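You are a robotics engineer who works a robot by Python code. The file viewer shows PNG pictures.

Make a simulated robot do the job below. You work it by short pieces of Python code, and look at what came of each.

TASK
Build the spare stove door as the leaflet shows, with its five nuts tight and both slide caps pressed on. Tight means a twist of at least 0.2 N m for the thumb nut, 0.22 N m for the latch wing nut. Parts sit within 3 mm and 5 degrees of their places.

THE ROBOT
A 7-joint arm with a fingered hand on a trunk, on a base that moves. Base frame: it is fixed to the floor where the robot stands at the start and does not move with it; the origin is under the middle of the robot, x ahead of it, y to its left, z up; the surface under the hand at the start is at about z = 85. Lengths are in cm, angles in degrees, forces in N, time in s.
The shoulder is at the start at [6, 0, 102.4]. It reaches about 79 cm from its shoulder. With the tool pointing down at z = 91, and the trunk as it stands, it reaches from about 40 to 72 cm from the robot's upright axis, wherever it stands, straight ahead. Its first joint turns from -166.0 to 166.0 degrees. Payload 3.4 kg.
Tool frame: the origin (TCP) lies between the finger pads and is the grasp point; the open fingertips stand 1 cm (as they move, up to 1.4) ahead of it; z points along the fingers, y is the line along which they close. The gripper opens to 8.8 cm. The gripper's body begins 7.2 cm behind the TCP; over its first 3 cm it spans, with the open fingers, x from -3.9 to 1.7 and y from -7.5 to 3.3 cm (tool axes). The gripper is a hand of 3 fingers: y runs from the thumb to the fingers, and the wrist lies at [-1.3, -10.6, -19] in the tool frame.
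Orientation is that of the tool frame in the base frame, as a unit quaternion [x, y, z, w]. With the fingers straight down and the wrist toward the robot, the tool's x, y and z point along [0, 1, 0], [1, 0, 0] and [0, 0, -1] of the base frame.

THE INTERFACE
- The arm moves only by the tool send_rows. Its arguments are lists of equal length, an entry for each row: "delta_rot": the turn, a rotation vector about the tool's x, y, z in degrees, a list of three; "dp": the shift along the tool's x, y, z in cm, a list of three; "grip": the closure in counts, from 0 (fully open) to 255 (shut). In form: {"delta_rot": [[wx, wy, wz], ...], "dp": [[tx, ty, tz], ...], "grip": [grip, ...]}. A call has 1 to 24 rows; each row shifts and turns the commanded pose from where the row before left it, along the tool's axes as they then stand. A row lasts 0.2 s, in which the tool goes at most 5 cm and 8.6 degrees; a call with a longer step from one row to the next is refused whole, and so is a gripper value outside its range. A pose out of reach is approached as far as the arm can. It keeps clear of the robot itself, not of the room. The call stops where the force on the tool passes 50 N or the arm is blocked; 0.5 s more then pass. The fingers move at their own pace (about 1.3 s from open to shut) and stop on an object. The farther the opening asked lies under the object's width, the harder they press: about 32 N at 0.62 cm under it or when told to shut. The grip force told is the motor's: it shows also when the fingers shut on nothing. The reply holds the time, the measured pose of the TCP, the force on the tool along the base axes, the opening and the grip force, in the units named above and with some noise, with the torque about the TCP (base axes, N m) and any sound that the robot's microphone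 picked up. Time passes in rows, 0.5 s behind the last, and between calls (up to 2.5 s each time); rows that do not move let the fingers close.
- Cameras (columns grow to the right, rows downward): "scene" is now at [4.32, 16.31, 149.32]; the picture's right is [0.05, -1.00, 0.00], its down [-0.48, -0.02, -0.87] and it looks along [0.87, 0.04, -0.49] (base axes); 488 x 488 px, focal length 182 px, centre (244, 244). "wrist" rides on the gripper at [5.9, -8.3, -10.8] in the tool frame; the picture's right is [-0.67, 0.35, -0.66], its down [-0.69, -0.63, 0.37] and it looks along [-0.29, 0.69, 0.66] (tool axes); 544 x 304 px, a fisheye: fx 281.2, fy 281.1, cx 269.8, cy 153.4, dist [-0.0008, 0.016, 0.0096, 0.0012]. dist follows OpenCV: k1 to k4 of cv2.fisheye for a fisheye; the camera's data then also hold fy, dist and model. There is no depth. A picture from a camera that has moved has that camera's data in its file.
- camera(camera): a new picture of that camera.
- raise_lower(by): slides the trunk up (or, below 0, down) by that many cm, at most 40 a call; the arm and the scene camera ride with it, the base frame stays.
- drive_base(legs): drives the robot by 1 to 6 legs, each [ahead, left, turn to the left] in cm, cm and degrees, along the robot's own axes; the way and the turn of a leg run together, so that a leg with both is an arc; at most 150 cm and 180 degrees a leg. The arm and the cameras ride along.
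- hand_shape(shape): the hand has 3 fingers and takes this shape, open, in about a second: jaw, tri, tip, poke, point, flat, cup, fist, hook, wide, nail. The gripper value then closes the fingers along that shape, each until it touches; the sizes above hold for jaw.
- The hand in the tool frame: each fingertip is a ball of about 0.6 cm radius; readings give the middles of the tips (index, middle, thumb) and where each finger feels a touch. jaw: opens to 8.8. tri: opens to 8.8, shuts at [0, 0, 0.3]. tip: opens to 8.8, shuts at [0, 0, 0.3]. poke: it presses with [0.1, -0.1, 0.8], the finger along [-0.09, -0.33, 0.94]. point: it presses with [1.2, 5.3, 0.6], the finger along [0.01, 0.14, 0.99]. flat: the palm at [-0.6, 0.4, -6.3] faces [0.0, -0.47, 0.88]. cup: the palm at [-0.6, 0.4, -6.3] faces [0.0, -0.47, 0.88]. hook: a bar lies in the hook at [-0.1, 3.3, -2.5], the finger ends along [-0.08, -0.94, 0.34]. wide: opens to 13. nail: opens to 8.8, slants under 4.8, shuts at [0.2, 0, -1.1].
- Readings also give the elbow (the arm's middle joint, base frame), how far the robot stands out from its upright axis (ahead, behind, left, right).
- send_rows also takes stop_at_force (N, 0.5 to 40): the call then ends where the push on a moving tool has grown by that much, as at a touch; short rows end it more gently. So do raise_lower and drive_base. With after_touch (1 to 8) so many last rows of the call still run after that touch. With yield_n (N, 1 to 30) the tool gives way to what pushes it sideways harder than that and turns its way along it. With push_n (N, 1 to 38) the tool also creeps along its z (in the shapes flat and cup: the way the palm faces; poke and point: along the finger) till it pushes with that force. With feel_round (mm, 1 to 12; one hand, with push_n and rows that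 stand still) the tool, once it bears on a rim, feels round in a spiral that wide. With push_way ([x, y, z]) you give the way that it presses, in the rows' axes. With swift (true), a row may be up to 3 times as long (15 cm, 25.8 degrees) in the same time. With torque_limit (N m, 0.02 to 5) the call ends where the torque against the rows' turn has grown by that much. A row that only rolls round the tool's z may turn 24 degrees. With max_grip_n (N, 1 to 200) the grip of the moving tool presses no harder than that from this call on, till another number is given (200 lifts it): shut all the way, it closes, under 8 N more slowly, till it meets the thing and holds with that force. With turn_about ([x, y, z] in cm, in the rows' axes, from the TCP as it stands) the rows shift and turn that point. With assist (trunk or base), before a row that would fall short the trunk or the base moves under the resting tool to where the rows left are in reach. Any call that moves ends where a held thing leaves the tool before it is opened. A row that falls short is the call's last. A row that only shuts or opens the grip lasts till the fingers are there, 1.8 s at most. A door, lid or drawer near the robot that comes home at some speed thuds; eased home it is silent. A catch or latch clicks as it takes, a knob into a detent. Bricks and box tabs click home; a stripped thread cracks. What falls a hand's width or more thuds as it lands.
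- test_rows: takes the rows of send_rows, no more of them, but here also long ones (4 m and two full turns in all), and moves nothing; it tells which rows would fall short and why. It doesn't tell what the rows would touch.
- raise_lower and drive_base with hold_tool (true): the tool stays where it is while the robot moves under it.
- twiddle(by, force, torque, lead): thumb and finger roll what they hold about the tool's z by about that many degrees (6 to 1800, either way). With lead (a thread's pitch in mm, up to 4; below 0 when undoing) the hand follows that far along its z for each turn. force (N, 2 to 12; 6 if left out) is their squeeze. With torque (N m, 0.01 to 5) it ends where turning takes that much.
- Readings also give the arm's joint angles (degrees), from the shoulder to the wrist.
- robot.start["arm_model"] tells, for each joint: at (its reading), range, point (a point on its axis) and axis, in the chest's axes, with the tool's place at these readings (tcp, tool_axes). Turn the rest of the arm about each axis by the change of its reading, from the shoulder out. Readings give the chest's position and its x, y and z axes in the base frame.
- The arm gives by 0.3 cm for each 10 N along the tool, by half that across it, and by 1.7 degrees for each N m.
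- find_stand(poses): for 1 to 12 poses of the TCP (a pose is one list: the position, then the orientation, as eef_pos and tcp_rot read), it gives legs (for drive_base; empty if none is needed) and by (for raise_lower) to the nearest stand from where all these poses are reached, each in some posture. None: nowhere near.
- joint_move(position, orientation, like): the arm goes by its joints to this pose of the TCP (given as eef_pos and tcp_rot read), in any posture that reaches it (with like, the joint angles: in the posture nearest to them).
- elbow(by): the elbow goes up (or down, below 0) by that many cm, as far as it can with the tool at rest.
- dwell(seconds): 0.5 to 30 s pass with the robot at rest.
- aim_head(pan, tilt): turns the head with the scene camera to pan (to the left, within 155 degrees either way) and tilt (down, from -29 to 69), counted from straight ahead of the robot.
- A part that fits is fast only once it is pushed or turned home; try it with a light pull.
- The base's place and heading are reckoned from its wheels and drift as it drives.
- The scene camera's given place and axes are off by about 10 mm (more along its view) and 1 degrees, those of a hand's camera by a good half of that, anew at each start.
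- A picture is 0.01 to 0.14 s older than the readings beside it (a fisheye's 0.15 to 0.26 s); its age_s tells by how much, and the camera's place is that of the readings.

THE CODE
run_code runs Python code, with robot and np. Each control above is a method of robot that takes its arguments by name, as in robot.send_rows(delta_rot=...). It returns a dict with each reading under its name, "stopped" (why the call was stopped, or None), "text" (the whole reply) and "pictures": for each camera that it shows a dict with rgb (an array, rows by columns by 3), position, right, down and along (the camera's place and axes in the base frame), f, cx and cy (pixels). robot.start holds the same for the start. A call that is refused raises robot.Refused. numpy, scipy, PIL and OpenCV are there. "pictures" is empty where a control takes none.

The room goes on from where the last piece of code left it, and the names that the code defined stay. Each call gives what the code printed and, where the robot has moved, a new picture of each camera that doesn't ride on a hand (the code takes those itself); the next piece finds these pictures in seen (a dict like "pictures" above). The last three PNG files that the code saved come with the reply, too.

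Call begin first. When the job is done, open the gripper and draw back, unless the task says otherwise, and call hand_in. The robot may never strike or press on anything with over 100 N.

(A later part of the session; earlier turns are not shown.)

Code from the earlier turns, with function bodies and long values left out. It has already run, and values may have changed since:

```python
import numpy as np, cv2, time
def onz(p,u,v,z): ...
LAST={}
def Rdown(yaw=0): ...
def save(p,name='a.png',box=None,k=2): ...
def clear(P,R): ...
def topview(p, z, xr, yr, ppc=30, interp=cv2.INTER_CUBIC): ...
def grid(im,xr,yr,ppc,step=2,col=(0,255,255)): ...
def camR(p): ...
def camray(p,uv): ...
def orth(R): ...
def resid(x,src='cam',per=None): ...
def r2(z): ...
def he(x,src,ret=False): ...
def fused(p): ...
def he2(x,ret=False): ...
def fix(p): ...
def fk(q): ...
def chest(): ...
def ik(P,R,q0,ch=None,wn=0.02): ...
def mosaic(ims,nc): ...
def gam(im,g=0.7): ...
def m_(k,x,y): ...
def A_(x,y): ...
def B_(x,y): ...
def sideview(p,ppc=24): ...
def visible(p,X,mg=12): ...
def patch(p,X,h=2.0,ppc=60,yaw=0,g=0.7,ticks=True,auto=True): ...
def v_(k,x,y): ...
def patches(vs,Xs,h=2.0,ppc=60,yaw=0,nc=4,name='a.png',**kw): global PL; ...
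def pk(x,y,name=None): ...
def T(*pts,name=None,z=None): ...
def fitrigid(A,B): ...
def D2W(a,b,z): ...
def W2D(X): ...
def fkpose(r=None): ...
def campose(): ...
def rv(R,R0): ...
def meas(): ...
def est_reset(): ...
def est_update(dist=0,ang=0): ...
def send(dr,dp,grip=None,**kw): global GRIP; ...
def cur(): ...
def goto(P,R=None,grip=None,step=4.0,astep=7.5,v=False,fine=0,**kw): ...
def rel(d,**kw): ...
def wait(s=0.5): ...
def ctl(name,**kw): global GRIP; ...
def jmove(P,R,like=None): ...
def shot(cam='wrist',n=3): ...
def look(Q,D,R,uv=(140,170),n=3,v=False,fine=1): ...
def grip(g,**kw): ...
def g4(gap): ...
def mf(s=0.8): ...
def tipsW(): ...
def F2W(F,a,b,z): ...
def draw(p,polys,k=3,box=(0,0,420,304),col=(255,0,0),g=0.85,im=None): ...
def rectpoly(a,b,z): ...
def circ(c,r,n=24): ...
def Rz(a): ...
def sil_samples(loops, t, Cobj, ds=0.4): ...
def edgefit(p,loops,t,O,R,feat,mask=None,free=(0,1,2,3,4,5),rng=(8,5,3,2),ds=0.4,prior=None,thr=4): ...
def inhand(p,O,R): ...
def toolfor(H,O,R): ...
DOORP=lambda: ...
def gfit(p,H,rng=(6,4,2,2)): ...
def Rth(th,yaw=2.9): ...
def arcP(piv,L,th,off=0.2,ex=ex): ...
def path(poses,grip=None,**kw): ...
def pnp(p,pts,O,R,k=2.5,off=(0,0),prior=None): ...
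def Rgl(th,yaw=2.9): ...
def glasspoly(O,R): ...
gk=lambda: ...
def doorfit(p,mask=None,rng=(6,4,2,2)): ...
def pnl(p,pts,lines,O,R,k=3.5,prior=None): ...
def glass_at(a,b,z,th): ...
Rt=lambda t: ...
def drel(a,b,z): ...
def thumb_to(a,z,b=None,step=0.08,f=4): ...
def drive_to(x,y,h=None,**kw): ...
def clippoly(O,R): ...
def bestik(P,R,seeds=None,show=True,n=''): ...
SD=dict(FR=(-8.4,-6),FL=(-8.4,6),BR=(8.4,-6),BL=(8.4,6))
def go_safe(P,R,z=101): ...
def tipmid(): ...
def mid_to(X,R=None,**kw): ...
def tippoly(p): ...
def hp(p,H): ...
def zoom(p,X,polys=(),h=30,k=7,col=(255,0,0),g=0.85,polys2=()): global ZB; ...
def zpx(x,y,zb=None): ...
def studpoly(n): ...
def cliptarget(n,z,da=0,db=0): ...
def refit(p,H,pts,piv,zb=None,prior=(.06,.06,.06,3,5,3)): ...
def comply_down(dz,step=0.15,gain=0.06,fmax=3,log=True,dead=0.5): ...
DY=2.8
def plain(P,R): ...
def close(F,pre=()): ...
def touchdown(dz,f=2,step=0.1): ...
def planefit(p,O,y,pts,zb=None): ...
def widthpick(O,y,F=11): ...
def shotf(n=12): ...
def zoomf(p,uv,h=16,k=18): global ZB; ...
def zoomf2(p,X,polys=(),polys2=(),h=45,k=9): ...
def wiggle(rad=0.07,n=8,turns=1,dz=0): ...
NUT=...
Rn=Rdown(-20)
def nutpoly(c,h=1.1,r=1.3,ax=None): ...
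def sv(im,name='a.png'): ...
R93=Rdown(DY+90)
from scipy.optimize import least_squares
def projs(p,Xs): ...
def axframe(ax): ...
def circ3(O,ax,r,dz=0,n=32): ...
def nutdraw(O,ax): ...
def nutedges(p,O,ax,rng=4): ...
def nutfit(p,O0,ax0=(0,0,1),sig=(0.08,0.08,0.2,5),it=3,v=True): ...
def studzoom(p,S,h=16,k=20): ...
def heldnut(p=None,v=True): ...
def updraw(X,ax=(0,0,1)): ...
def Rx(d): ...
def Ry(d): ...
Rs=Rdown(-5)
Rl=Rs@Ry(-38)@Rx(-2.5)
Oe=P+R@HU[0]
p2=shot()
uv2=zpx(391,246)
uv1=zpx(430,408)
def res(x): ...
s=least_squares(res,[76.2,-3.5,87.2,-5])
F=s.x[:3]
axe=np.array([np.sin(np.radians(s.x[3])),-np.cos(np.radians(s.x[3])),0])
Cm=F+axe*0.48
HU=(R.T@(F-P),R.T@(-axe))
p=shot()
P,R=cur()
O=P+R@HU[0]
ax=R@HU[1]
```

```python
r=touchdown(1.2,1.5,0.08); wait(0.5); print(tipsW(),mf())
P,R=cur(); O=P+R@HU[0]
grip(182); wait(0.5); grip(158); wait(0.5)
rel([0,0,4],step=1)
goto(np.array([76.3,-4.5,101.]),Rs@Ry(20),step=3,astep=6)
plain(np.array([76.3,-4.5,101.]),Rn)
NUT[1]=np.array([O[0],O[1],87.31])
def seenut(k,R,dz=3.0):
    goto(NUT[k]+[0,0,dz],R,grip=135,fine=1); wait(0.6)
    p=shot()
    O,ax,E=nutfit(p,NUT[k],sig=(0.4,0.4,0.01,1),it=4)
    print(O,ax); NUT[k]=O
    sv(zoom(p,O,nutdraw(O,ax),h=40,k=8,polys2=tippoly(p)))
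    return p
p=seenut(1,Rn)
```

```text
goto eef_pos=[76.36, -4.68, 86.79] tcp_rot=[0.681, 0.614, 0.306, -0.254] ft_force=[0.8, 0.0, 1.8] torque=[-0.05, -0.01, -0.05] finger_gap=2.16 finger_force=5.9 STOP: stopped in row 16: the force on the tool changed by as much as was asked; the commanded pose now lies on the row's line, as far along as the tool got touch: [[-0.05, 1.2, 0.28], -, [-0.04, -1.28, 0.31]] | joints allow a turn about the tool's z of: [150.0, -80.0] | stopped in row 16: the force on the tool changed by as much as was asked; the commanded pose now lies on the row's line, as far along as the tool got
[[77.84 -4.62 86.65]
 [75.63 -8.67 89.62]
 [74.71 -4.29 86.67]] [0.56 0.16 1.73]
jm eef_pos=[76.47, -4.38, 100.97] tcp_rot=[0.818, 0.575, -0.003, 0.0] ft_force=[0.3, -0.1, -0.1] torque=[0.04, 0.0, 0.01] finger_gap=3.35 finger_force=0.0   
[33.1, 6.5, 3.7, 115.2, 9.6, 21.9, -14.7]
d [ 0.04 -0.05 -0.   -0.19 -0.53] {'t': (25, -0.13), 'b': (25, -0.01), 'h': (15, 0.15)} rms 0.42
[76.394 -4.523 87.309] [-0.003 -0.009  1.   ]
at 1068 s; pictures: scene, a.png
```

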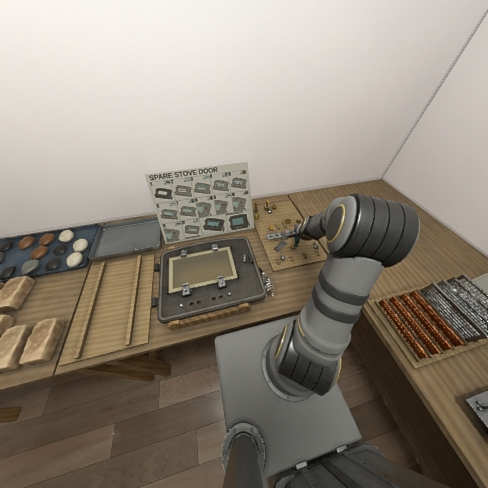

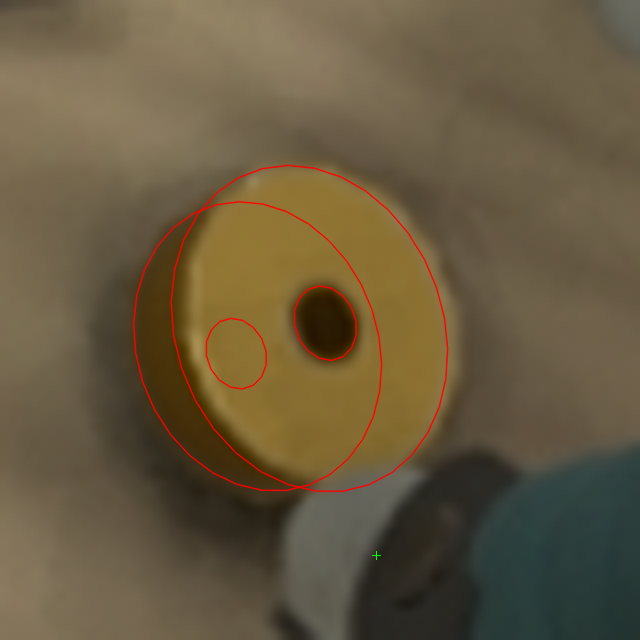

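```python
def picknut(k,R):
    goto(NUT[k]+[0,0,1.8],R,grip=160,fine=0)
    mid_to(NUT[k]+[0,0,-0.36],R,fine=2,step=1.0); wait(0.5)
    close(5)
    rel([0,0,1.0],step=0.5); rel([0,0,3],step=1.5); wait(0.5)
    print('gap',LAST['finger_gap'],LAST['finger_force'])
    return LAST['finger_gap']>1.7
def tostud(n,R=None):
    R=R93 if R is None else R
    S=D2W(*SD[n],94.73)
    P,R0=cur(); goto(np.array([P[0],P[1],104.5]),R0,step=3)
    plain(np.array([S[0]+1,S[1],104.5]),R)
    if LAST['stopped']: return None
    off=R@np.array([-2.0,1.0,0])
    goto(S+off+[0,0,2.3],R,fine=1,step=2.5); wait(0.6)
    return S
if picknut(1,Rn):
    S=tostud('BR')
    p=shotf(8)
    HN,O,ax=heldnut(p)
    im,zb=studzoom(p,S); sv(im); print(zb)
    sv(zoom(p,O,nutdraw(O,ax),h=40,k=8),'b.png')
```

```text
eef_pos=[76.5, -4.56, 87.19] tcp_rot=[0.819, 0.574, -0.001, 0.002] ft_force=[0.0, -0.6, -0.3] torque=[-0.02, -0.02, -0.03] finger_gap=2.28 finger_force=4.5   mean force: [-0.19, 0.33, 0.2] | touch: [[-0.11, 1.21, 0.29], -, [0.09, -1.31, 0.2]]
gap 2.28 4.9
jm eef_pos=[79.28, 29.23, 104.52] tcp_rot=[-0.024, 1.0, -0.003, 0.002] ft_force=[0.0, 0.4, 0.3] torque=[0.0, 0.0, 0.0] finger_gap=2.11 finger_force=5.1   touch: [[0.05, 1.26, 0.29], -, [0.11, -1.18, 0.15]]
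[-4.3, 28.4, -0.9, 78.3, 38.8, 74.5, -97.7]
d [ 0.07  0.   -0.07 -0.48  2.16] {'t': (21, -0.04), 'b': (14, -0.2), 'h': (15, 0.02)} rms 0.38
nut centre - tipmid [ 0.07  0.   -0.02] ax [-0.007  0.036  0.999]
(np.int64(190), np.int64(189), 20)
at 1084 s; pictures: scene, a.png, b.png
```

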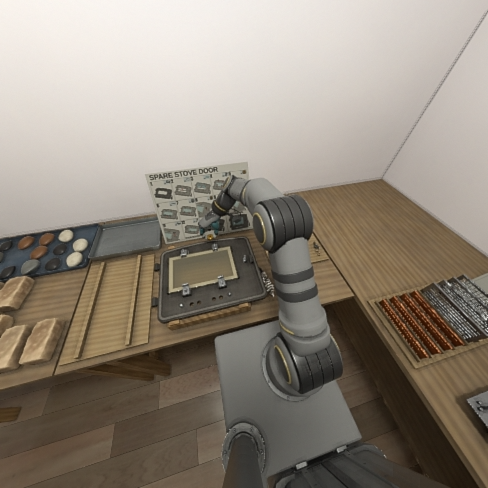

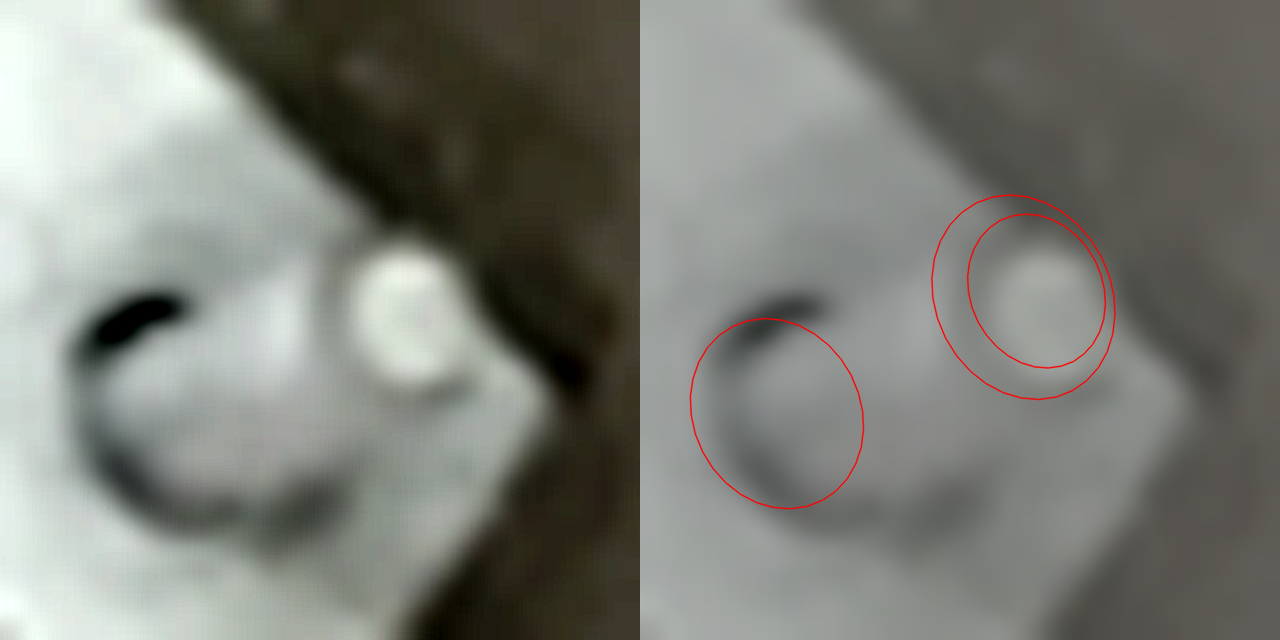

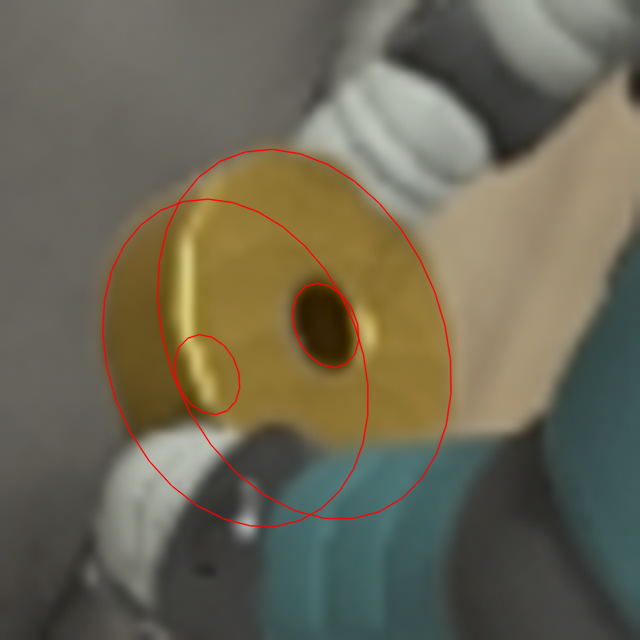

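```python
Sm=onz(p,*zpx(408,316,zb),94.73); print(Sm,Sm-S)
def nut_over(Sm,HN,R,h):
    hb=HN[0]-HN[1]*1.38
    goto(Sm+[0,0,h]-R@hb,R,fine=2,step=1.0)
nut_over(Sm,HN,R93,0.9); nut_over(Sm,HN,R93,0.3); wait(0.5)
def nutpos(HN):
    P,R=cur(); return P+R@(HN[0]-HN[1]*1.38)
print(nutpos(HN)-Sm, mf())
p=shot(); P,R=cur(); O=P+R@HN[0]; ax=R@HN[1]
sv(zoom(p,O-[0,0,1],nutdraw(O,ax)+[circ3(Sm,[0,0,1],0.3,-0.1),circ3(Sm,[0,0,1],0.3,-1.55)],h=50,k=8))
r=comply_down(0.7,step=0.1,fmax=2.0)
print(nutpos(HN)-Sm, mf())
```

```text
[78.286 29.156 94.73 ] [ 0.072 -0.035  0.   ]
[ 0.004 -0.     0.301] [ 0.32 -0.13 -0.43]
[78.26 29.18 96.25] [-0.09  0.16 -0.52]
[78.26 29.18 96.16] [ 0.17 -0.38 -0.37]
[78.26 29.18 96.06] [ 0.22  0.21 -0.69]
[78.26 29.18 95.96] [ 0.02 -0.34 -0.54]
[78.26 29.18 95.87] [0.36 0.41 0.13]
[78.25 29.17 95.78] [ 0.24 -0.01 -0.5 ]
[78.25 29.17 95.68] [-0.29 -0.13 -0.16]
[78.25 29.16 95.57] [-0.09 -0.54 -0.41]
[-0.001 -0.057 -0.399] [-0.12  0.01 -0.38]
at 1101 s; pictures: scene, a.png
```

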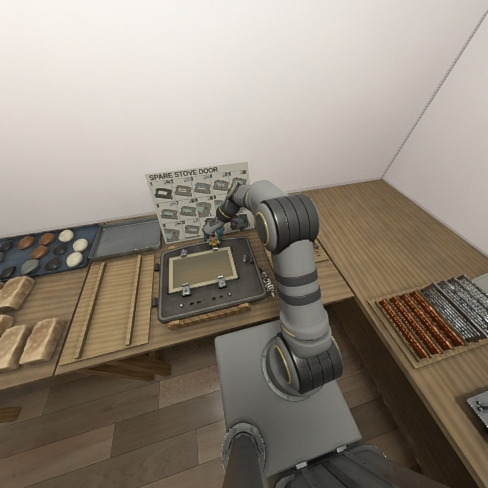

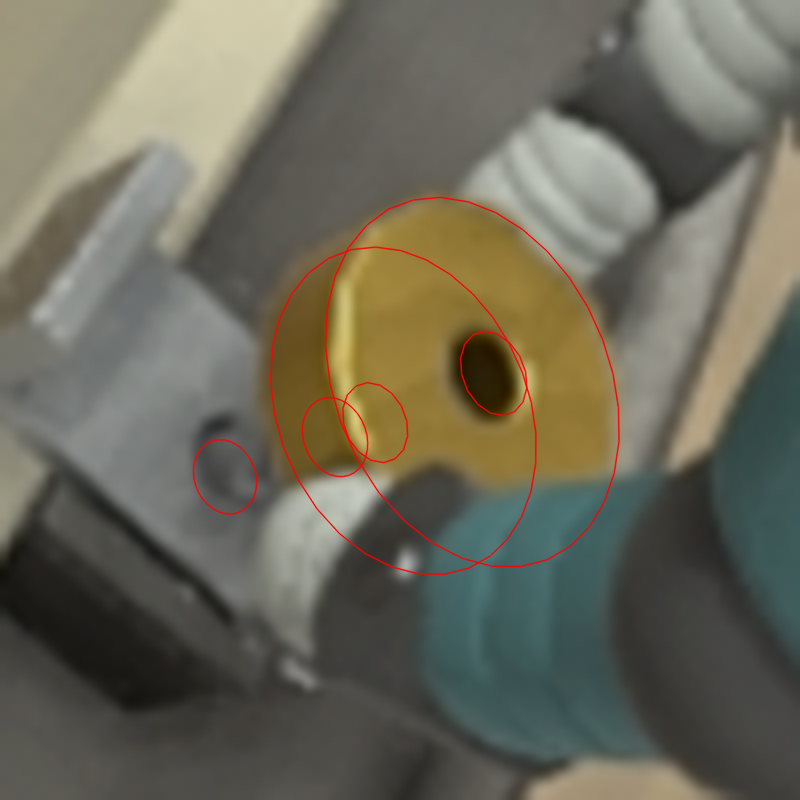

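```python
def nutcheck(Sm,name='a.png'):
    p=shot(); H,O,ax=heldnut(p)
    print('nut top',(O-Sm).round(2),'gap',LAST['finger_gap'],LAST['finger_force'],LAST['fingertips'])
    sv(zoom(p,O-[0,0,0.7],nutdraw(O,ax)+[circ3(Sm,[0,0,1],0.3,-1.55)],h=50,k=8),name)
    return H
H=nutcheck(Sm)
```

```text
d [ 0.1   0.   -0.03 -1.15  1.36] {'t': (20, 0.05), 'b': (14, -0.22), 'h': (15, 0.04)} rms 0.35
nut centre - tipmid [0.1  0.   0.02] ax [-0.021  0.021  1.   ]
nut top [-0.05 -0.05  0.99] gap 1.88 5.1 [[0.04, 1.56, 0.36], [-0.69, -0.32, -4.75], [0.17, -1.61, 0.34]]
at 1101 s; pictures: a.png
```

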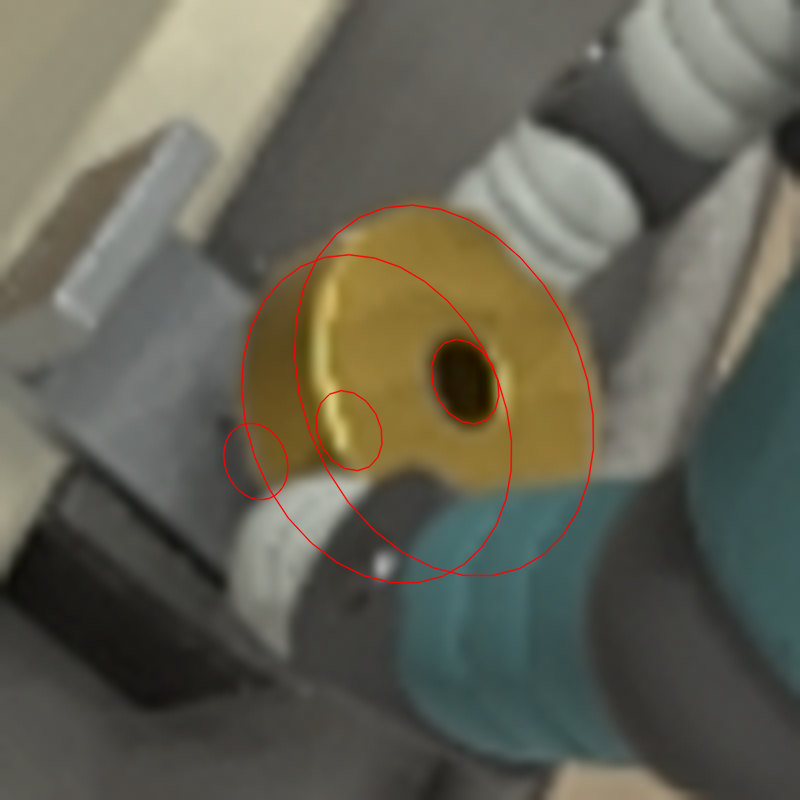

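```python
HN=H
r=comply_down(1.0,step=0.1,fmax=1.5)
print(nutpos(HN)-Sm, mf())
H=nutcheck(Sm)
```

```text
[78.25 29.12 95.55] [ 0.24 -0.14 -0.58]
[78.26 29.12 95.44] [ 0.19 -0.35 -0.42]
[78.26 29.13 95.35] [-0.16  0.04 -0.42]
[78.26 29.13 95.25] [ 0.29  0.38 -0.76]
[78.27 29.14 95.15] [-0.03 -0.02 -0.09]
[78.27 29.13 95.06] [-0.27 -0.07 -0.32]
[78.27 29.13 94.97] [-1.26  0.73 -0.67]
[78.2  29.18 94.97] [-0.33  0.82 -1.99]
[78.2  29.23 94.87] [ 0.88 -0.78  1.32]
[78.25 29.19 94.78] [ 1.14 -0.47  3.65]
[78.31 29.19 94.78] [-0.28 -0.77  3.81]
[ 0.041 -0.014 -1.159] [-0.18 -1.01  3.51]
d [ 0.01  0.    0.02 -1.59  0.7 ] {'t': (20, 0.05), 'b': (14, 0.0), 'h': (15, -0.03)} rms 0.42
nut centre - tipmid [0.01 0.   0.07] ax [-0.03   0.009  1.   ]
nut top [-0.   -0.05  0.31] gap 2.06 5.3 [[-0.01, 1.55, 0.27], [-0.69, -0.32, -4.75], [0.07, -1.72, 0.35]]
at 1114 s; pictures: scene, a.png
```

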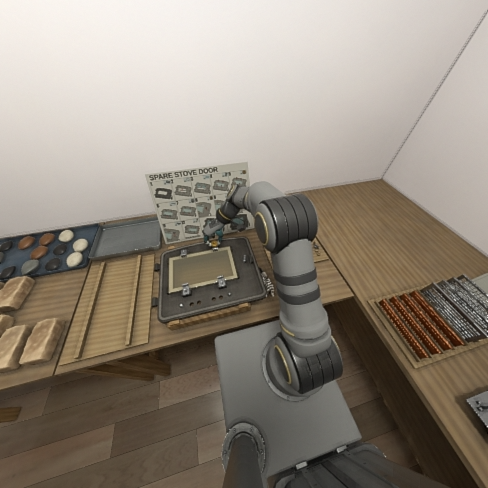

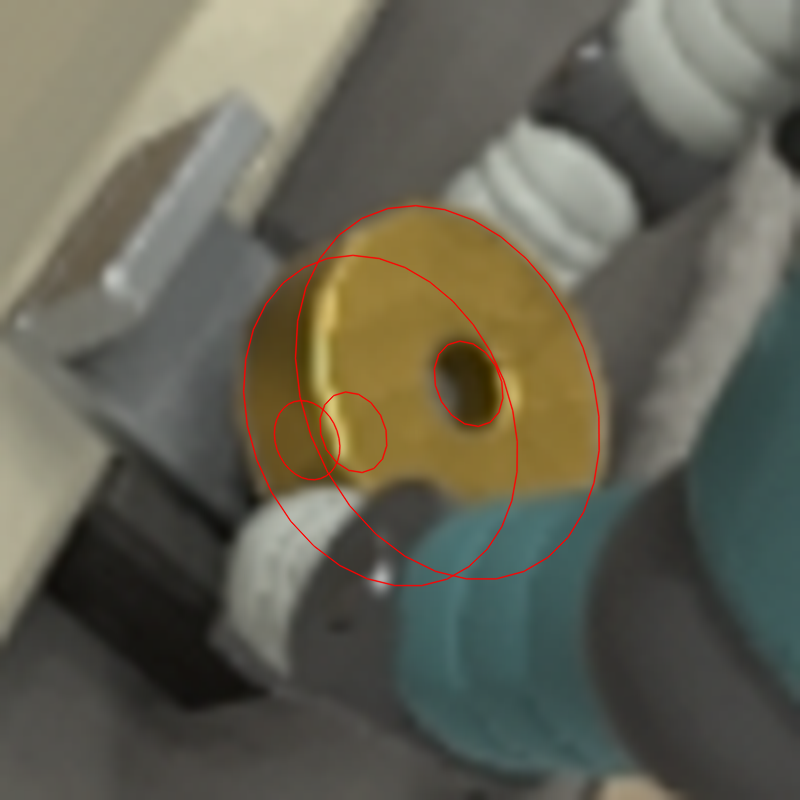

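```python
rel([0,0.02,0.1]); wait(0.5); print(mf())
def nutz(Sm,z0,name='a.png'):
    p=shotf(6)
    O,ax,E=nutfit(p,np.array([Sm[0],Sm[1],z0]),sig=(0.02,0.02,0.3,1),it=4)
    sv(zoom(p,O-[0,0,0.5],nutdraw(O,ax),h=50,k=8),name)
    print('nut top',O.round(3),'TCP',cur()[0].round(2))
    return O[2]
z0=nutz(Sm,95.05,'b.png')
r=ctl('twiddle',by=360,force=6,torque=0.1,lead=1.0)
print(r['text'])
z1=nutz(Sm,95.0)
```

```text
[ 0.12 -1.56  1.65]
d [ 0.05 -0.01  0.02 -0.95  0.14] {'t': (21, 0.02), 'b': (15, 0.04), 'h': (15, 0.03)} rms 0.51
nut top [78.325 29.145 95.07 ] TCP [78.31 29.21 94.87]
clock: 1138.3
eef_pos: [78.31, 29.43, 94.84]
tcp_rot: [-0.023, 1.0, 0.002, 0.001]
ft_force: [-0.9, -0.5, 0.2]
torque: [-0.01, -0.02, -0.01]
finger_gap: 2.54
finger_force: 0.1
shape: tip
fingertips: [[0.8, 1.84, 0.32], [-0.68, -0.28, -4.06], [-0.75, -2.06, 0.3]]
joint angles: [-3.9, 33.5, -0.1, 89.6, 43.3, 61.9, -108.9]
elbow: [52.22, 15.49, 127.81]
trunk travel left (down, up): [-55.3, 3.7]
robot x, y, heading: [29.1, 13.29, 2.8]
stands out: [55.7, 27.0, 26.8, 26.9]
chest position: [29.26, 13.33, 107.92]
chest axes: [[0.9988, 0.0485, 0.0001], [-0.0485, 0.9988, -0.0006], [-0.0001, 0.0006, 1.0]]
head pan, tilt: [-15.1, 50.0]
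fingers rolled: 360.0
strokes: 11
d [-0.03  0.01  0.04 -1.06 -1.03] {'t': (25, 0.08), 'b': (21, -0.03), 'h': (12, 0.09)} rms 0.63
nut top [78.251 29.157 95.04 ] TCP [78.24 29.31 94.77]
at 1138 s; pictures: scene, b.png, a.png
```

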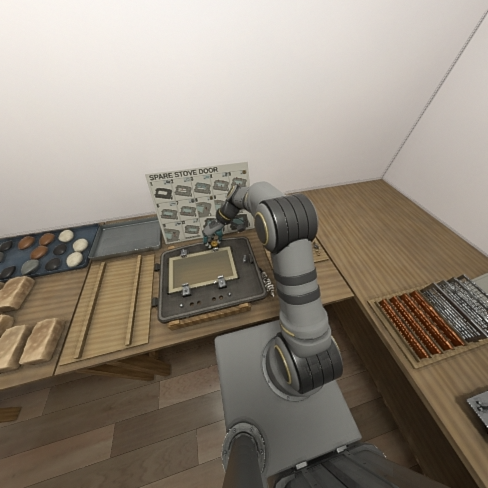

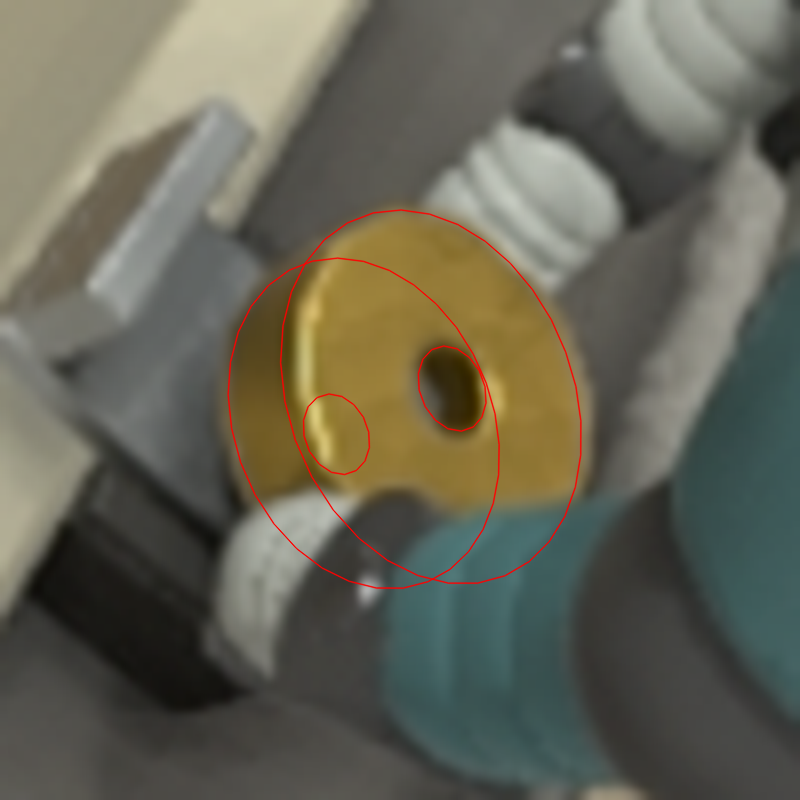

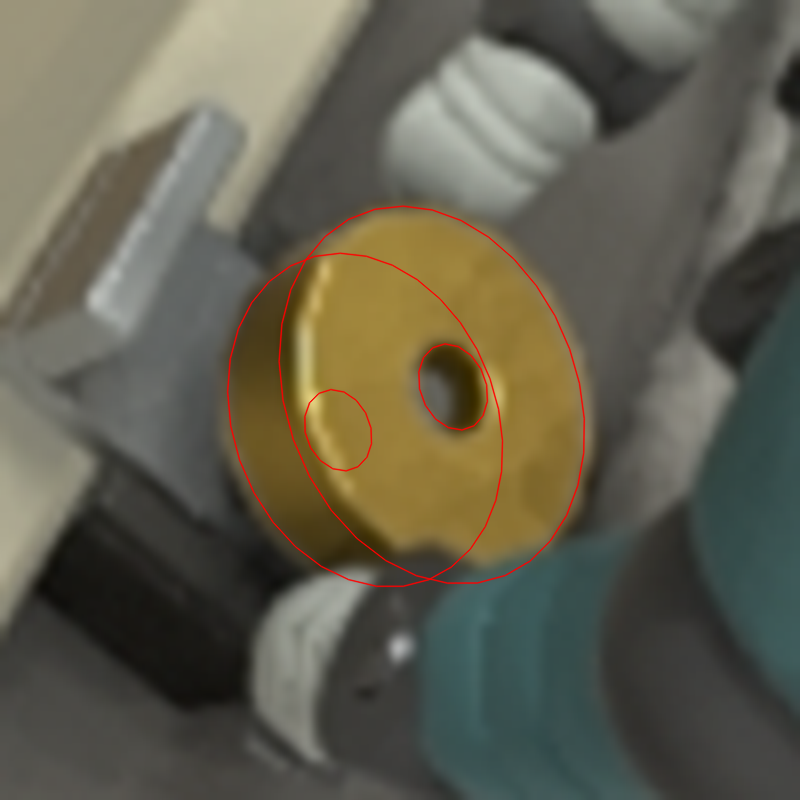

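```python
def tw(by=900,force=6,torque=0.1,lead=1.0):
    r=ctl('twiddle',by=by,force=force,torque=torque,lead=lead)
    t=r['text'].split('\n')
    i=[k for k,l in enumerate(t) if l.startswith('head pan')][0]
    print(r['clock'],r['eef_pos'],r['ft_force'],r['torque'],r['finger_gap'],'|',' | '.join(t[i+1:]),'|',r['stopped'], [l for l in t if 'sound' in l or 'heard' in l])
    return r
r=tw(900)
z2=nutz(Sm,94.8)
```

```text
1217.5 [79.56, 30.61, 94.47] [0.3, -0.1, -0.7] [0.0, -0.02, -0.02] 4.21 | fingers rolled: 873.0 | strokes: 23 | stopped: it turns too hard, or the strokes slip, at about 0.00 N m | it turns too hard, or the strokes slip, at about 0.00 N m []
d [ 0.02 -0.04 -0.07  0.23 -3.58] {'t': (25, 0.19), 'b': (25, 0.08), 'h': (14, 0.71)} rms 0.61
nut top [78.311 29.085 94.729] TCP [79.58 30.55 94.41]
at 1218 s; pictures: scene, a.png
```

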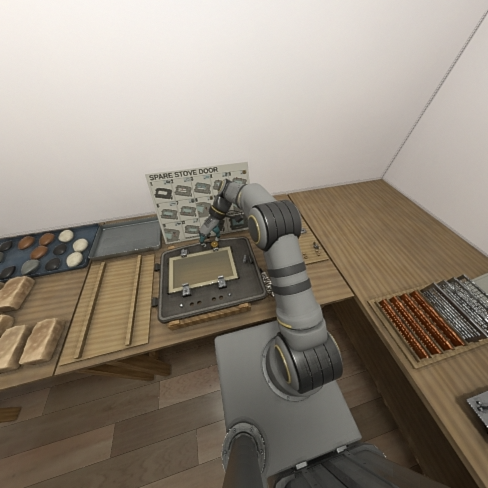

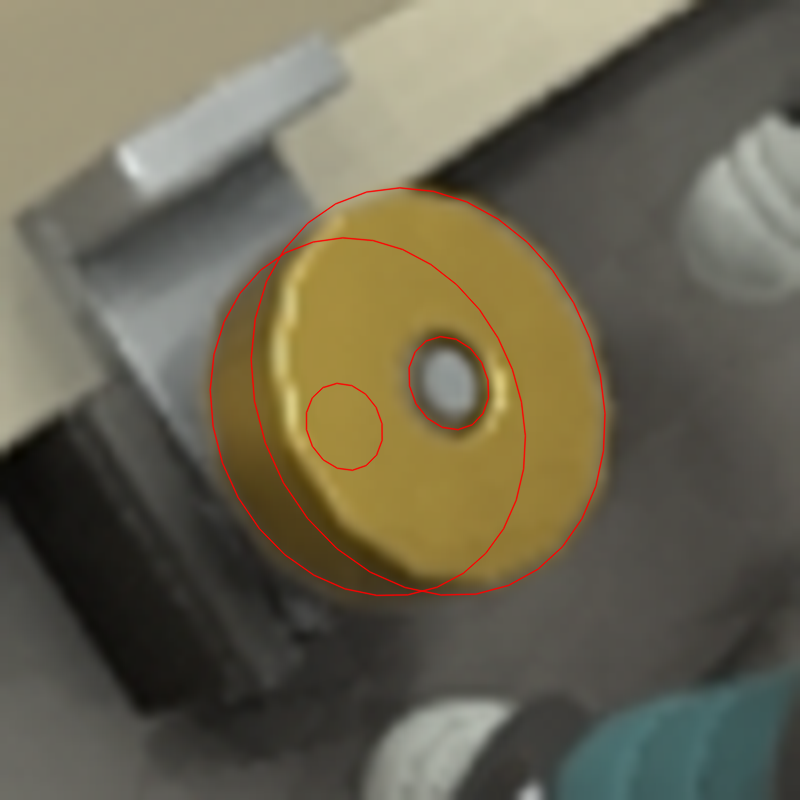

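```python
print(r['text']); print(cur()); print(tipsW())
p=shot(); save(p,'b.png')
```

```text
clock: 1217.5
eef_pos: [79.56, 30.61, 94.47]
tcp_rot: [-0.195, 0.981, 0.0, 0.004]
ft_force: [0.3, -0.1, -0.7]
torque: [0.0, -0.02, -0.02]
finger_gap: 4.21
finger_force: 0.2
shape: tip
fingertips: [[0.06, 2.64, 0.27], [-0.68, -0.29, -4.02], [-0.07, -2.82, 0.22]]
joint angles: [-3.0, 44.6, 4.8, 71.8, 33.8, 75.5, -115.5]
elbow: [55.5, 15.57, 124.22]
trunk travel left (down, up): [-55.3, 3.7]
robot x, y, heading: [29.1, 13.29, 2.8]
stands out: [60.4, 27.0, 26.8, 26.9]
chest position: [29.27, 13.34, 107.92]
chest axes: [[0.9988, 0.0485, -0.0001], [-0.0485, 0.9988, -0.0007], [0.0001, 0.0007, 1.0]]
head pan, tilt: [-15.1, 50.0]
fingers rolled: 873.0
strokes: 23
stopped: it turns too hard, or the strokes slip, at about 0.00 N m
(array([79.581, 30.546, 94.41 ]), array([[-0.924, -0.383,  0.009],
       [-0.383,  0.924,  0.002],
       [-0.009, -0.002, -1.   ]]))
[[78.52 32.96 94.13]
 [80.29 30.53 98.44]
 [80.73 27.97 94.19]]
at 1218 s; pictures: b.png
```

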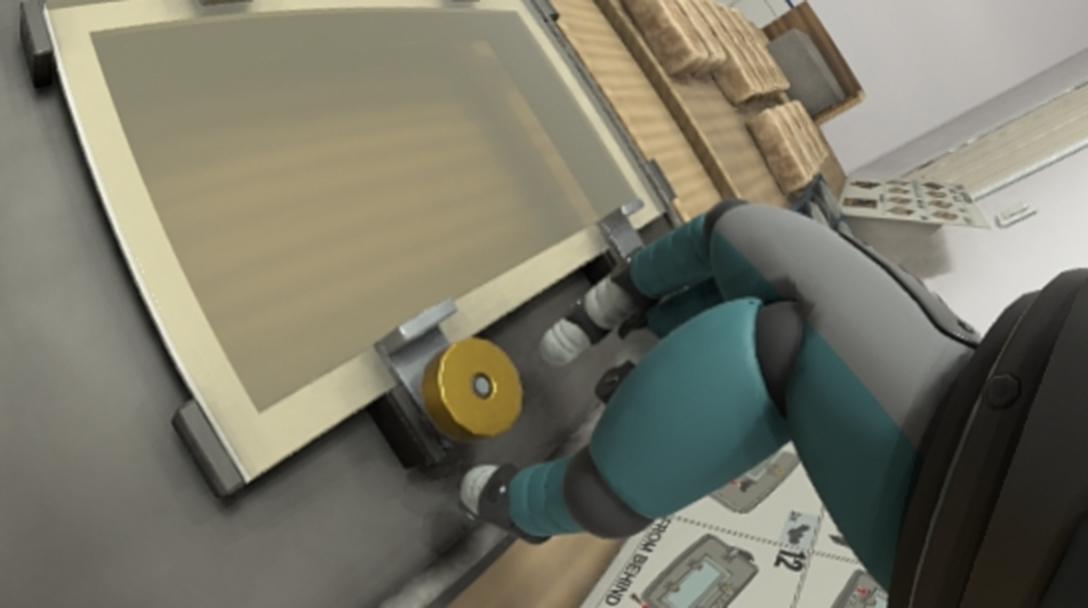

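```python
TM=np.array([0.03,-0.06,0.27])
def at_nut(C,z,yaw,grip=None,fine=1,**kw):
    R=Rdown(yaw); return goto(np.array([C[0],C[1],z])-R@TM,R,grip=grip,fine=fine,**kw)
def tq(n=4):
    v=[]
    for i in range(n):
        wait(0.5); v.append(LAST['torque'])
    return np.mean(v,0)
rel([0,0,2.0],step=1)
Y0=DY+90
at_nut(Sm,96.3,Y0+30,grip=160)
wait(0.6)
z=nutz(Sm,94.73)
at_nut(Sm,94.3,Y0+30,step=0.7,fine=2); wait(0.5); print(mf(),tq(),LAST.get('touch'))
close(7); print(mf(),tq(2),LAST['fingertips'])
p=shot(); save(p,'b.png')
```

```text
d [-0.02 -0.01 -0.03  0.68 -4.12] {'t': (22, -0.04), 'b': (21, 0.13), 'h': (15, 0.59)} rms 0.62
nut top [78.271 29.113 94.701] TCP [78.27 29.23 96.58]
[ 0.23 -0.21 -0.04] [ 0.003 -0.01  -0.02 ] None
 eef_pos=[78.22, 29.18, 94.61] tcp_rot=[-0.284, 0.959, 0.001, 0.001] ft_force=[-0.2, -0.1, 0.3] torque=[0.01, 0.0, 0.05] finger_gap=1.92 finger_force=4.0   mean force: [-0.1, 0.05, 0.48] | touch: [[-0.05, 1.18, 0.4], -, [0.11, -1.28, 0.28]]
[-0.31  0.34  0.33] [-0.01 -0.03  0.04] [[-0.12, 1.65, 0.41], [-0.75, -0.23, -4.46], [0.03, -1.73, 0.35]]
at 1231 s; pictures: scene, a.png, b.png
```

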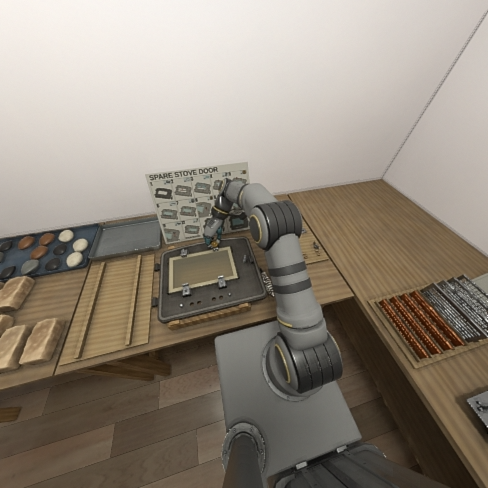

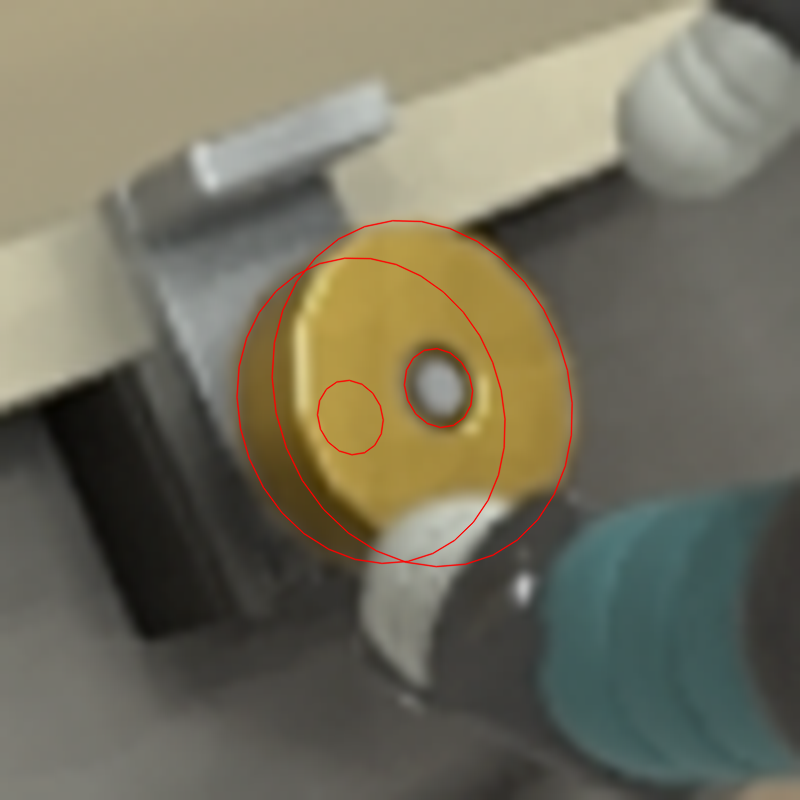

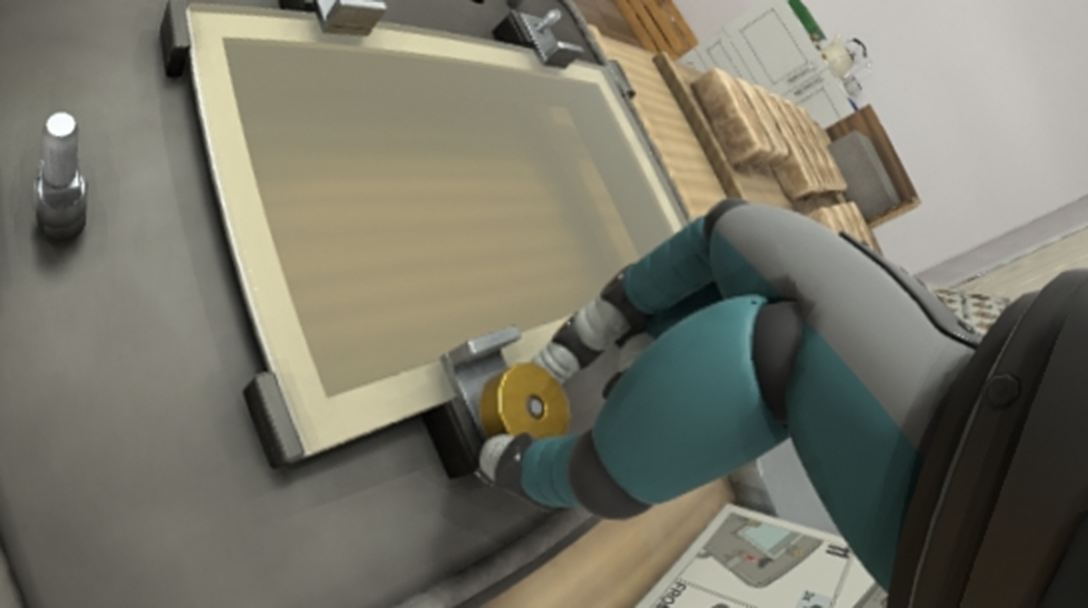

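```python
def yaw_now():
    R=cur()[1]; return np.degrees(np.arctan2(R[1,1],R[0,1]))
def roll(deg,step=6,lead=0.1,**kw):
    n=max(1,int(np.ceil(abs(deg)/step-1e-6)))
    return send([[0,0,deg/n]]*n,[[0,0,lead*deg/n/360]]*n,turn_about=list(TM),**kw)
for i in range(10):
    roll(6,step=3); 
    print(round(yaw_now(),1),LAST['torque'],LAST['ft_force'],LAST['finger_gap'],LAST['finger_force'],LAST['fingertips'][0],LAST['fingertips'][2])
    if abs(LAST['torque'][2])>0.13: break
print(cur()[0])
```

```text
116.9 [0.01, 0.0, 0.05] [-2.3, 0.9, 0.6] 2.04 6.8 [-0.06, 1.63, 0.29] [-0.15, -1.67, 0.23]
110.7 [0.05, 0.0, 0.04] [1.4, 0.8, 0.9] 2.07 3.4 [-0.06, 1.63, 0.29] [-0.15, -1.67, 0.23]
104.9 [0.01, 0.0, 0.05] [3.5, 1.5, 0.9] 1.82 7.1 [-0.02, 1.53, 0.37] [-0.15, -1.67, 0.23]
98.9 [-0.02, 0.02, 0.08] [3.7, 0.6, 1.3] 1.8 6.3 [-0.02, 1.53, 0.37] [-0.31, -1.74, 0.18]
92.8 [0.02, -0.03, 0.05] [0.1, -0.8, -0.1] 1.86 7.8 [-0.02, 1.53, 0.37] [0.01, -1.7, 0.25]
87.0 [0.0, -0.01, 0.09] [-0.7, -1.6, -0.7] 1.88 6.7 [0.02, 1.53, 0.32] [-0.01, -1.72, 0.17]
81.1 [0.05, -0.02, 0.09] [0.0, -1.2, 0.2] 1.89 6.6 [0.11, 1.35, 0.25] [-0.16, -1.71, 0.24]
75.0 [0.03, 0.0, 0.14] [-0.5, -0.6, 0.3] 1.89 7.2 [0.11, 1.35, 0.25] [-0.13, -1.84, 0.23]
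[78.324 29.211 94.643]
at 1239 s; pictures: scene
```

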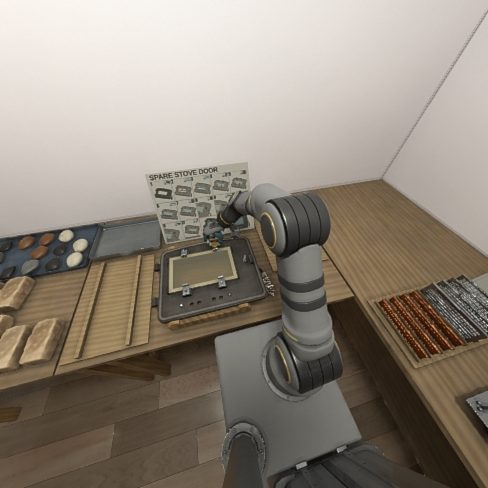

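```python
print(tq(5),mf())
p=shot(); save(p,'b.png')
grip(160); wait(0.6); print('open',tq(5),mf())
z=nutz(Sm,94.7)
```

```text
[ 0.01  -0.002  0.118] [ 0.55 -1.19  0.44]
open [0.016 0.008 0.   ] [0.23 0.26 0.02]
d [ 0.01 -0.06 -0.03 -1.58 -0.56] {'t': (25, 0.11), 'b': (19, 0.07), 'h': (13, 0.36)} rms 0.68
nut top [78.285 29.095 94.672] TCP [78.31 29.25 94.66]
at 1248 s; pictures: scene, b.png, a.png
```

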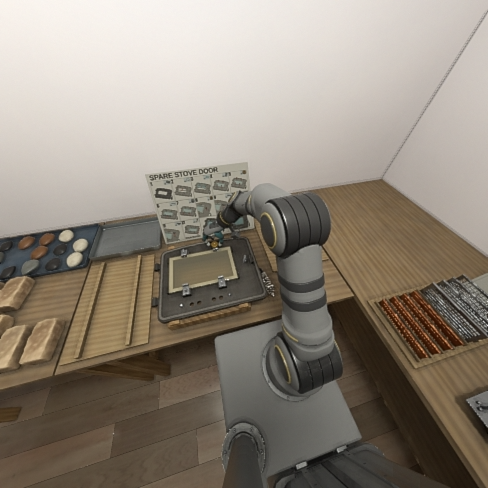

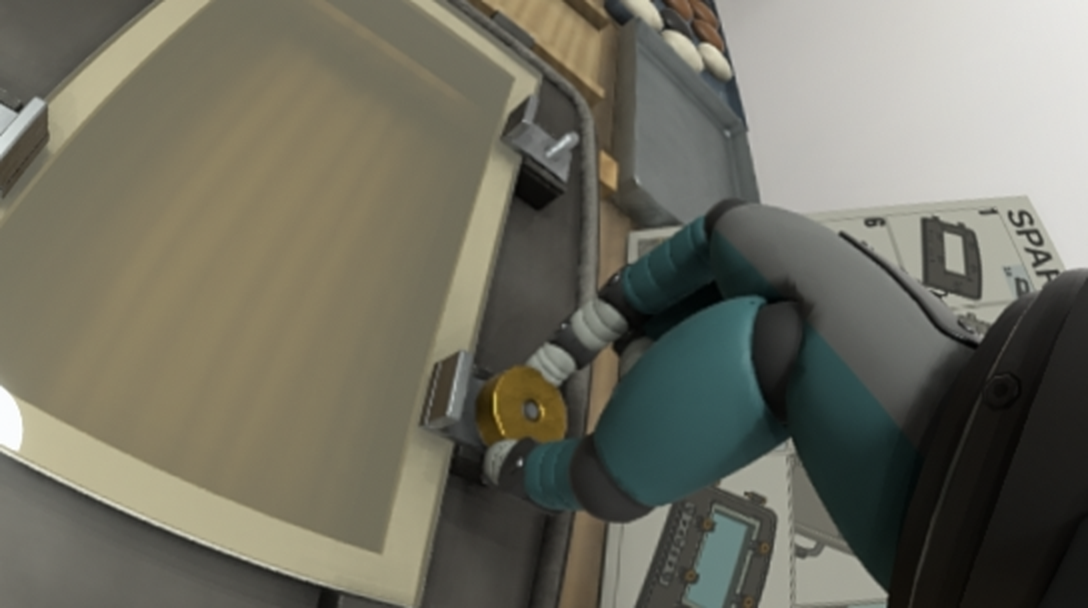

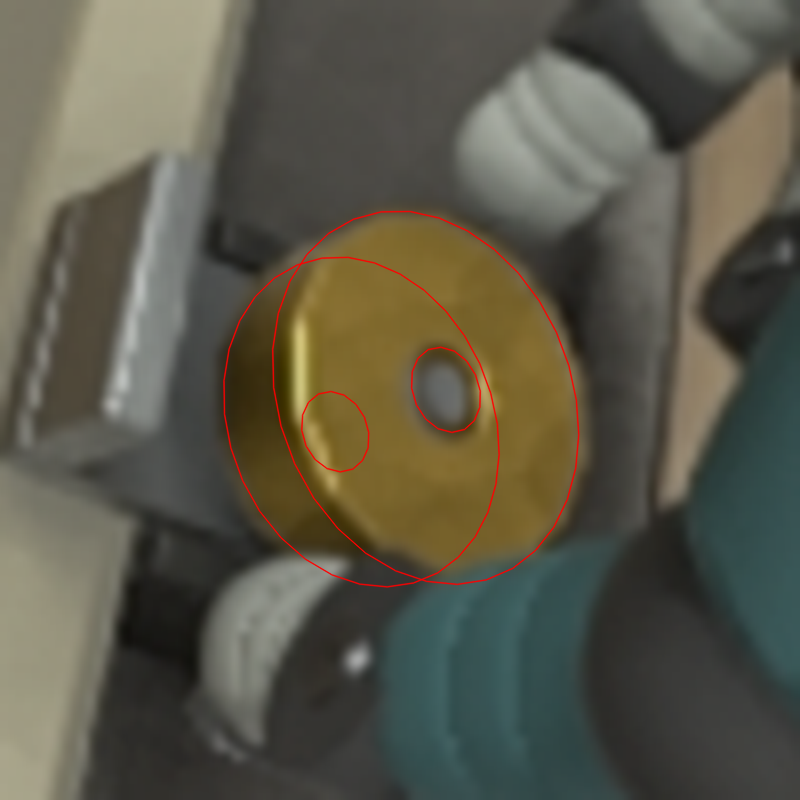

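```python
def tighten(C,z,F=18,goal=0.28,y0=30,y1=-25,Yb=None,st=5,g_open=160):
    Yb=Y0 if Yb is None else Yb
    grip(g_open); at_nut(C,z,Yb+y0,step=0.7,astep=7,fine=2); wait(0.5)
    close(F); t0=tq(2); print('t0',t0,mf(),LAST['finger_force'])
    done=False
    for i in range(int((y0-y1)/st)):
        roll(st,step=2.5)
        t=LAST['torque'][2]
        if t>goal-0.07: t=tq(4)[2]
        print(round(yaw_now(),1),round(t,3),LAST['ft_force'],LAST['finger_gap'],LAST['finger_force'],LAST['fingertips'][0],LAST['fingertips'][2],LAST['stopped'] or '',LAST.get('sound',''))
        if t>=goal: done=True; break
        if LAST['finger_gap']<1.3 or LAST['stopped']: break
    return done
C=np.array([78.28,29.11])
done=tighten(C,94.25)
p=shot(); save(p,'b.png')
```

```text
eef_pos=[78.26, 29.24, 94.46] tcp_rot=[-0.285, 0.958, 0.002, -0.002] ft_force=[-1.0, 0.7, 0.5] torque=[0.02, 0.03, 0.06] finger_gap=1.81 finger_force=17.4   mean force: [-1.01, 0.2, 0.09] | touch: [[-0.08, 1.23, 0.3], -, [0.02, -1.34, 0.2]]
t0 [-0.015 -0.005  0.045] [-0.89  0.05 -0.17] 17.9
118.0 0.09 [-1.2, -0.3, -1.2] 1.84 18.1 [0.09, 1.45, 0.29] [-0.19, -1.54, 0.17]  
113.1 0.13 [-3.1, 1.0, 0.0] 1.85 18.1 [0.09, 1.45, 0.29] [-0.19, -1.54, 0.17]  
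108.0 0.04 [5.2, 3.0, -0.1] 1.79 17.4 [-0.01, 1.4, 0.25] [-0.14, -1.56, 0.17]  
103.1 0.13 [6.8, 2.8, 0.3] 1.76 18.2 [-0.01, 1.4, 0.25] [-0.02, -1.56, 0.1]  
98.0 0.12 [8.2, 3.6, 0.1] 1.72 17.4 [-0.01, 1.4, 0.25] [-0.23, -1.65, 0.18]  
93.0 0.17 [7.8, 2.4, 0.1] 1.71 18.0 [-0.01, 1.4, 0.25] [-0.28, -1.56, 0.26]  
88.1 0.192 [9.8, 2.4, 0.2] 1.73 17.6 [0.15, 1.43, 0.36] [-0.23, -1.51, 0.17]  
83.1 0.22 [10.3, 1.7, -1.0] 1.73 17.6 [0.15, 1.43, 0.36] [-0.23, -1.51, 0.17]  
78.3 0.222 [10.9, 0.1, -0.1] 1.73 18.0 [0.15, 1.43, 0.36] [-0.23, -1.51, 0.17]  
73.2 0.238 [9.8, -0.4, -0.5] 1.7 18.0 [0.15, 1.43, 0.36] [-0.23, -1.51, 0.17]  
68.0 0.24 [10.3, -1.3, -1.0] 1.7 17.9 [0.15, 1.43, 0.36] [-0.23, -1.51, 0.17]
at 1276 s; pictures: scene, b.png
```

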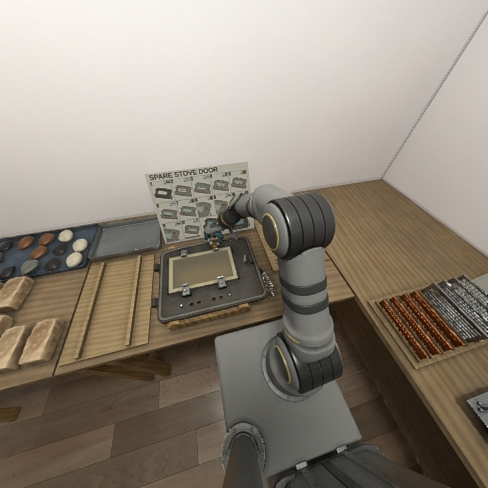

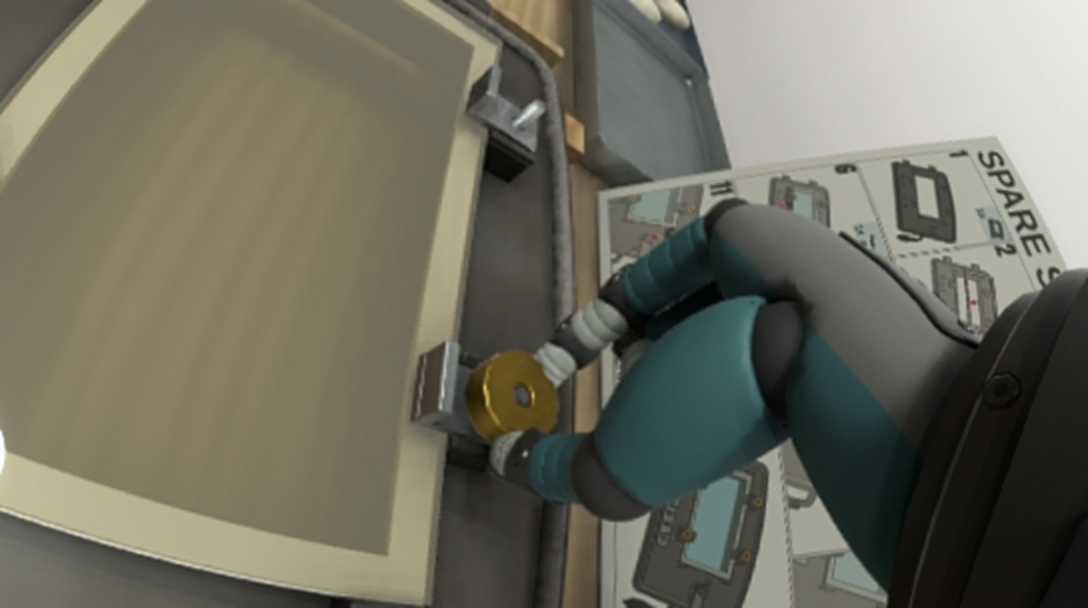

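```python
grip(155); wait(0.5); print(mf(),cur()[0])
z=nutz(Sm,94.67)
rel([0,0,5],step=1.5)
ctl('hand_shape',shape='tri')
for g in (150,165,180,190):
    grip(g,max_grip_n=10); wait(0.6); print(g,LAST['finger_gap'],LAST['fingertips'])
```

```text
[ 0.1  -0.1   0.28] [78.695 28.976 94.496]
d [-0.01  0.01  0.02 -1.51 -0.73] {'t': (25, 0.02), 'b': (25, 0.07), 'h': (9, 0.31)} rms 0.5
nut top [78.258 29.155 94.694] TCP [78.69 28.98 94.5 ]
150 3.65 [[0.66, 2.46, 0.31], [-0.66, 2.35, 0.31], [0.03, -2.51, 0.14]]
165 3.15 [[0.75, 2.16, 0.3], [-0.71, 2.09, 0.39], [-0.01, -2.19, 0.27]]
180 2.35 [[0.67, 1.92, 0.36], [-0.68, 1.9, 0.28], [-0.04, -1.87, 0.27]]
190 2.17 [[0.65, 1.74, 0.41], [-0.63, 1.71, 0.29], [0.0, -1.74, 0.31]]
at 1289 s; pictures: scene, a.png
```

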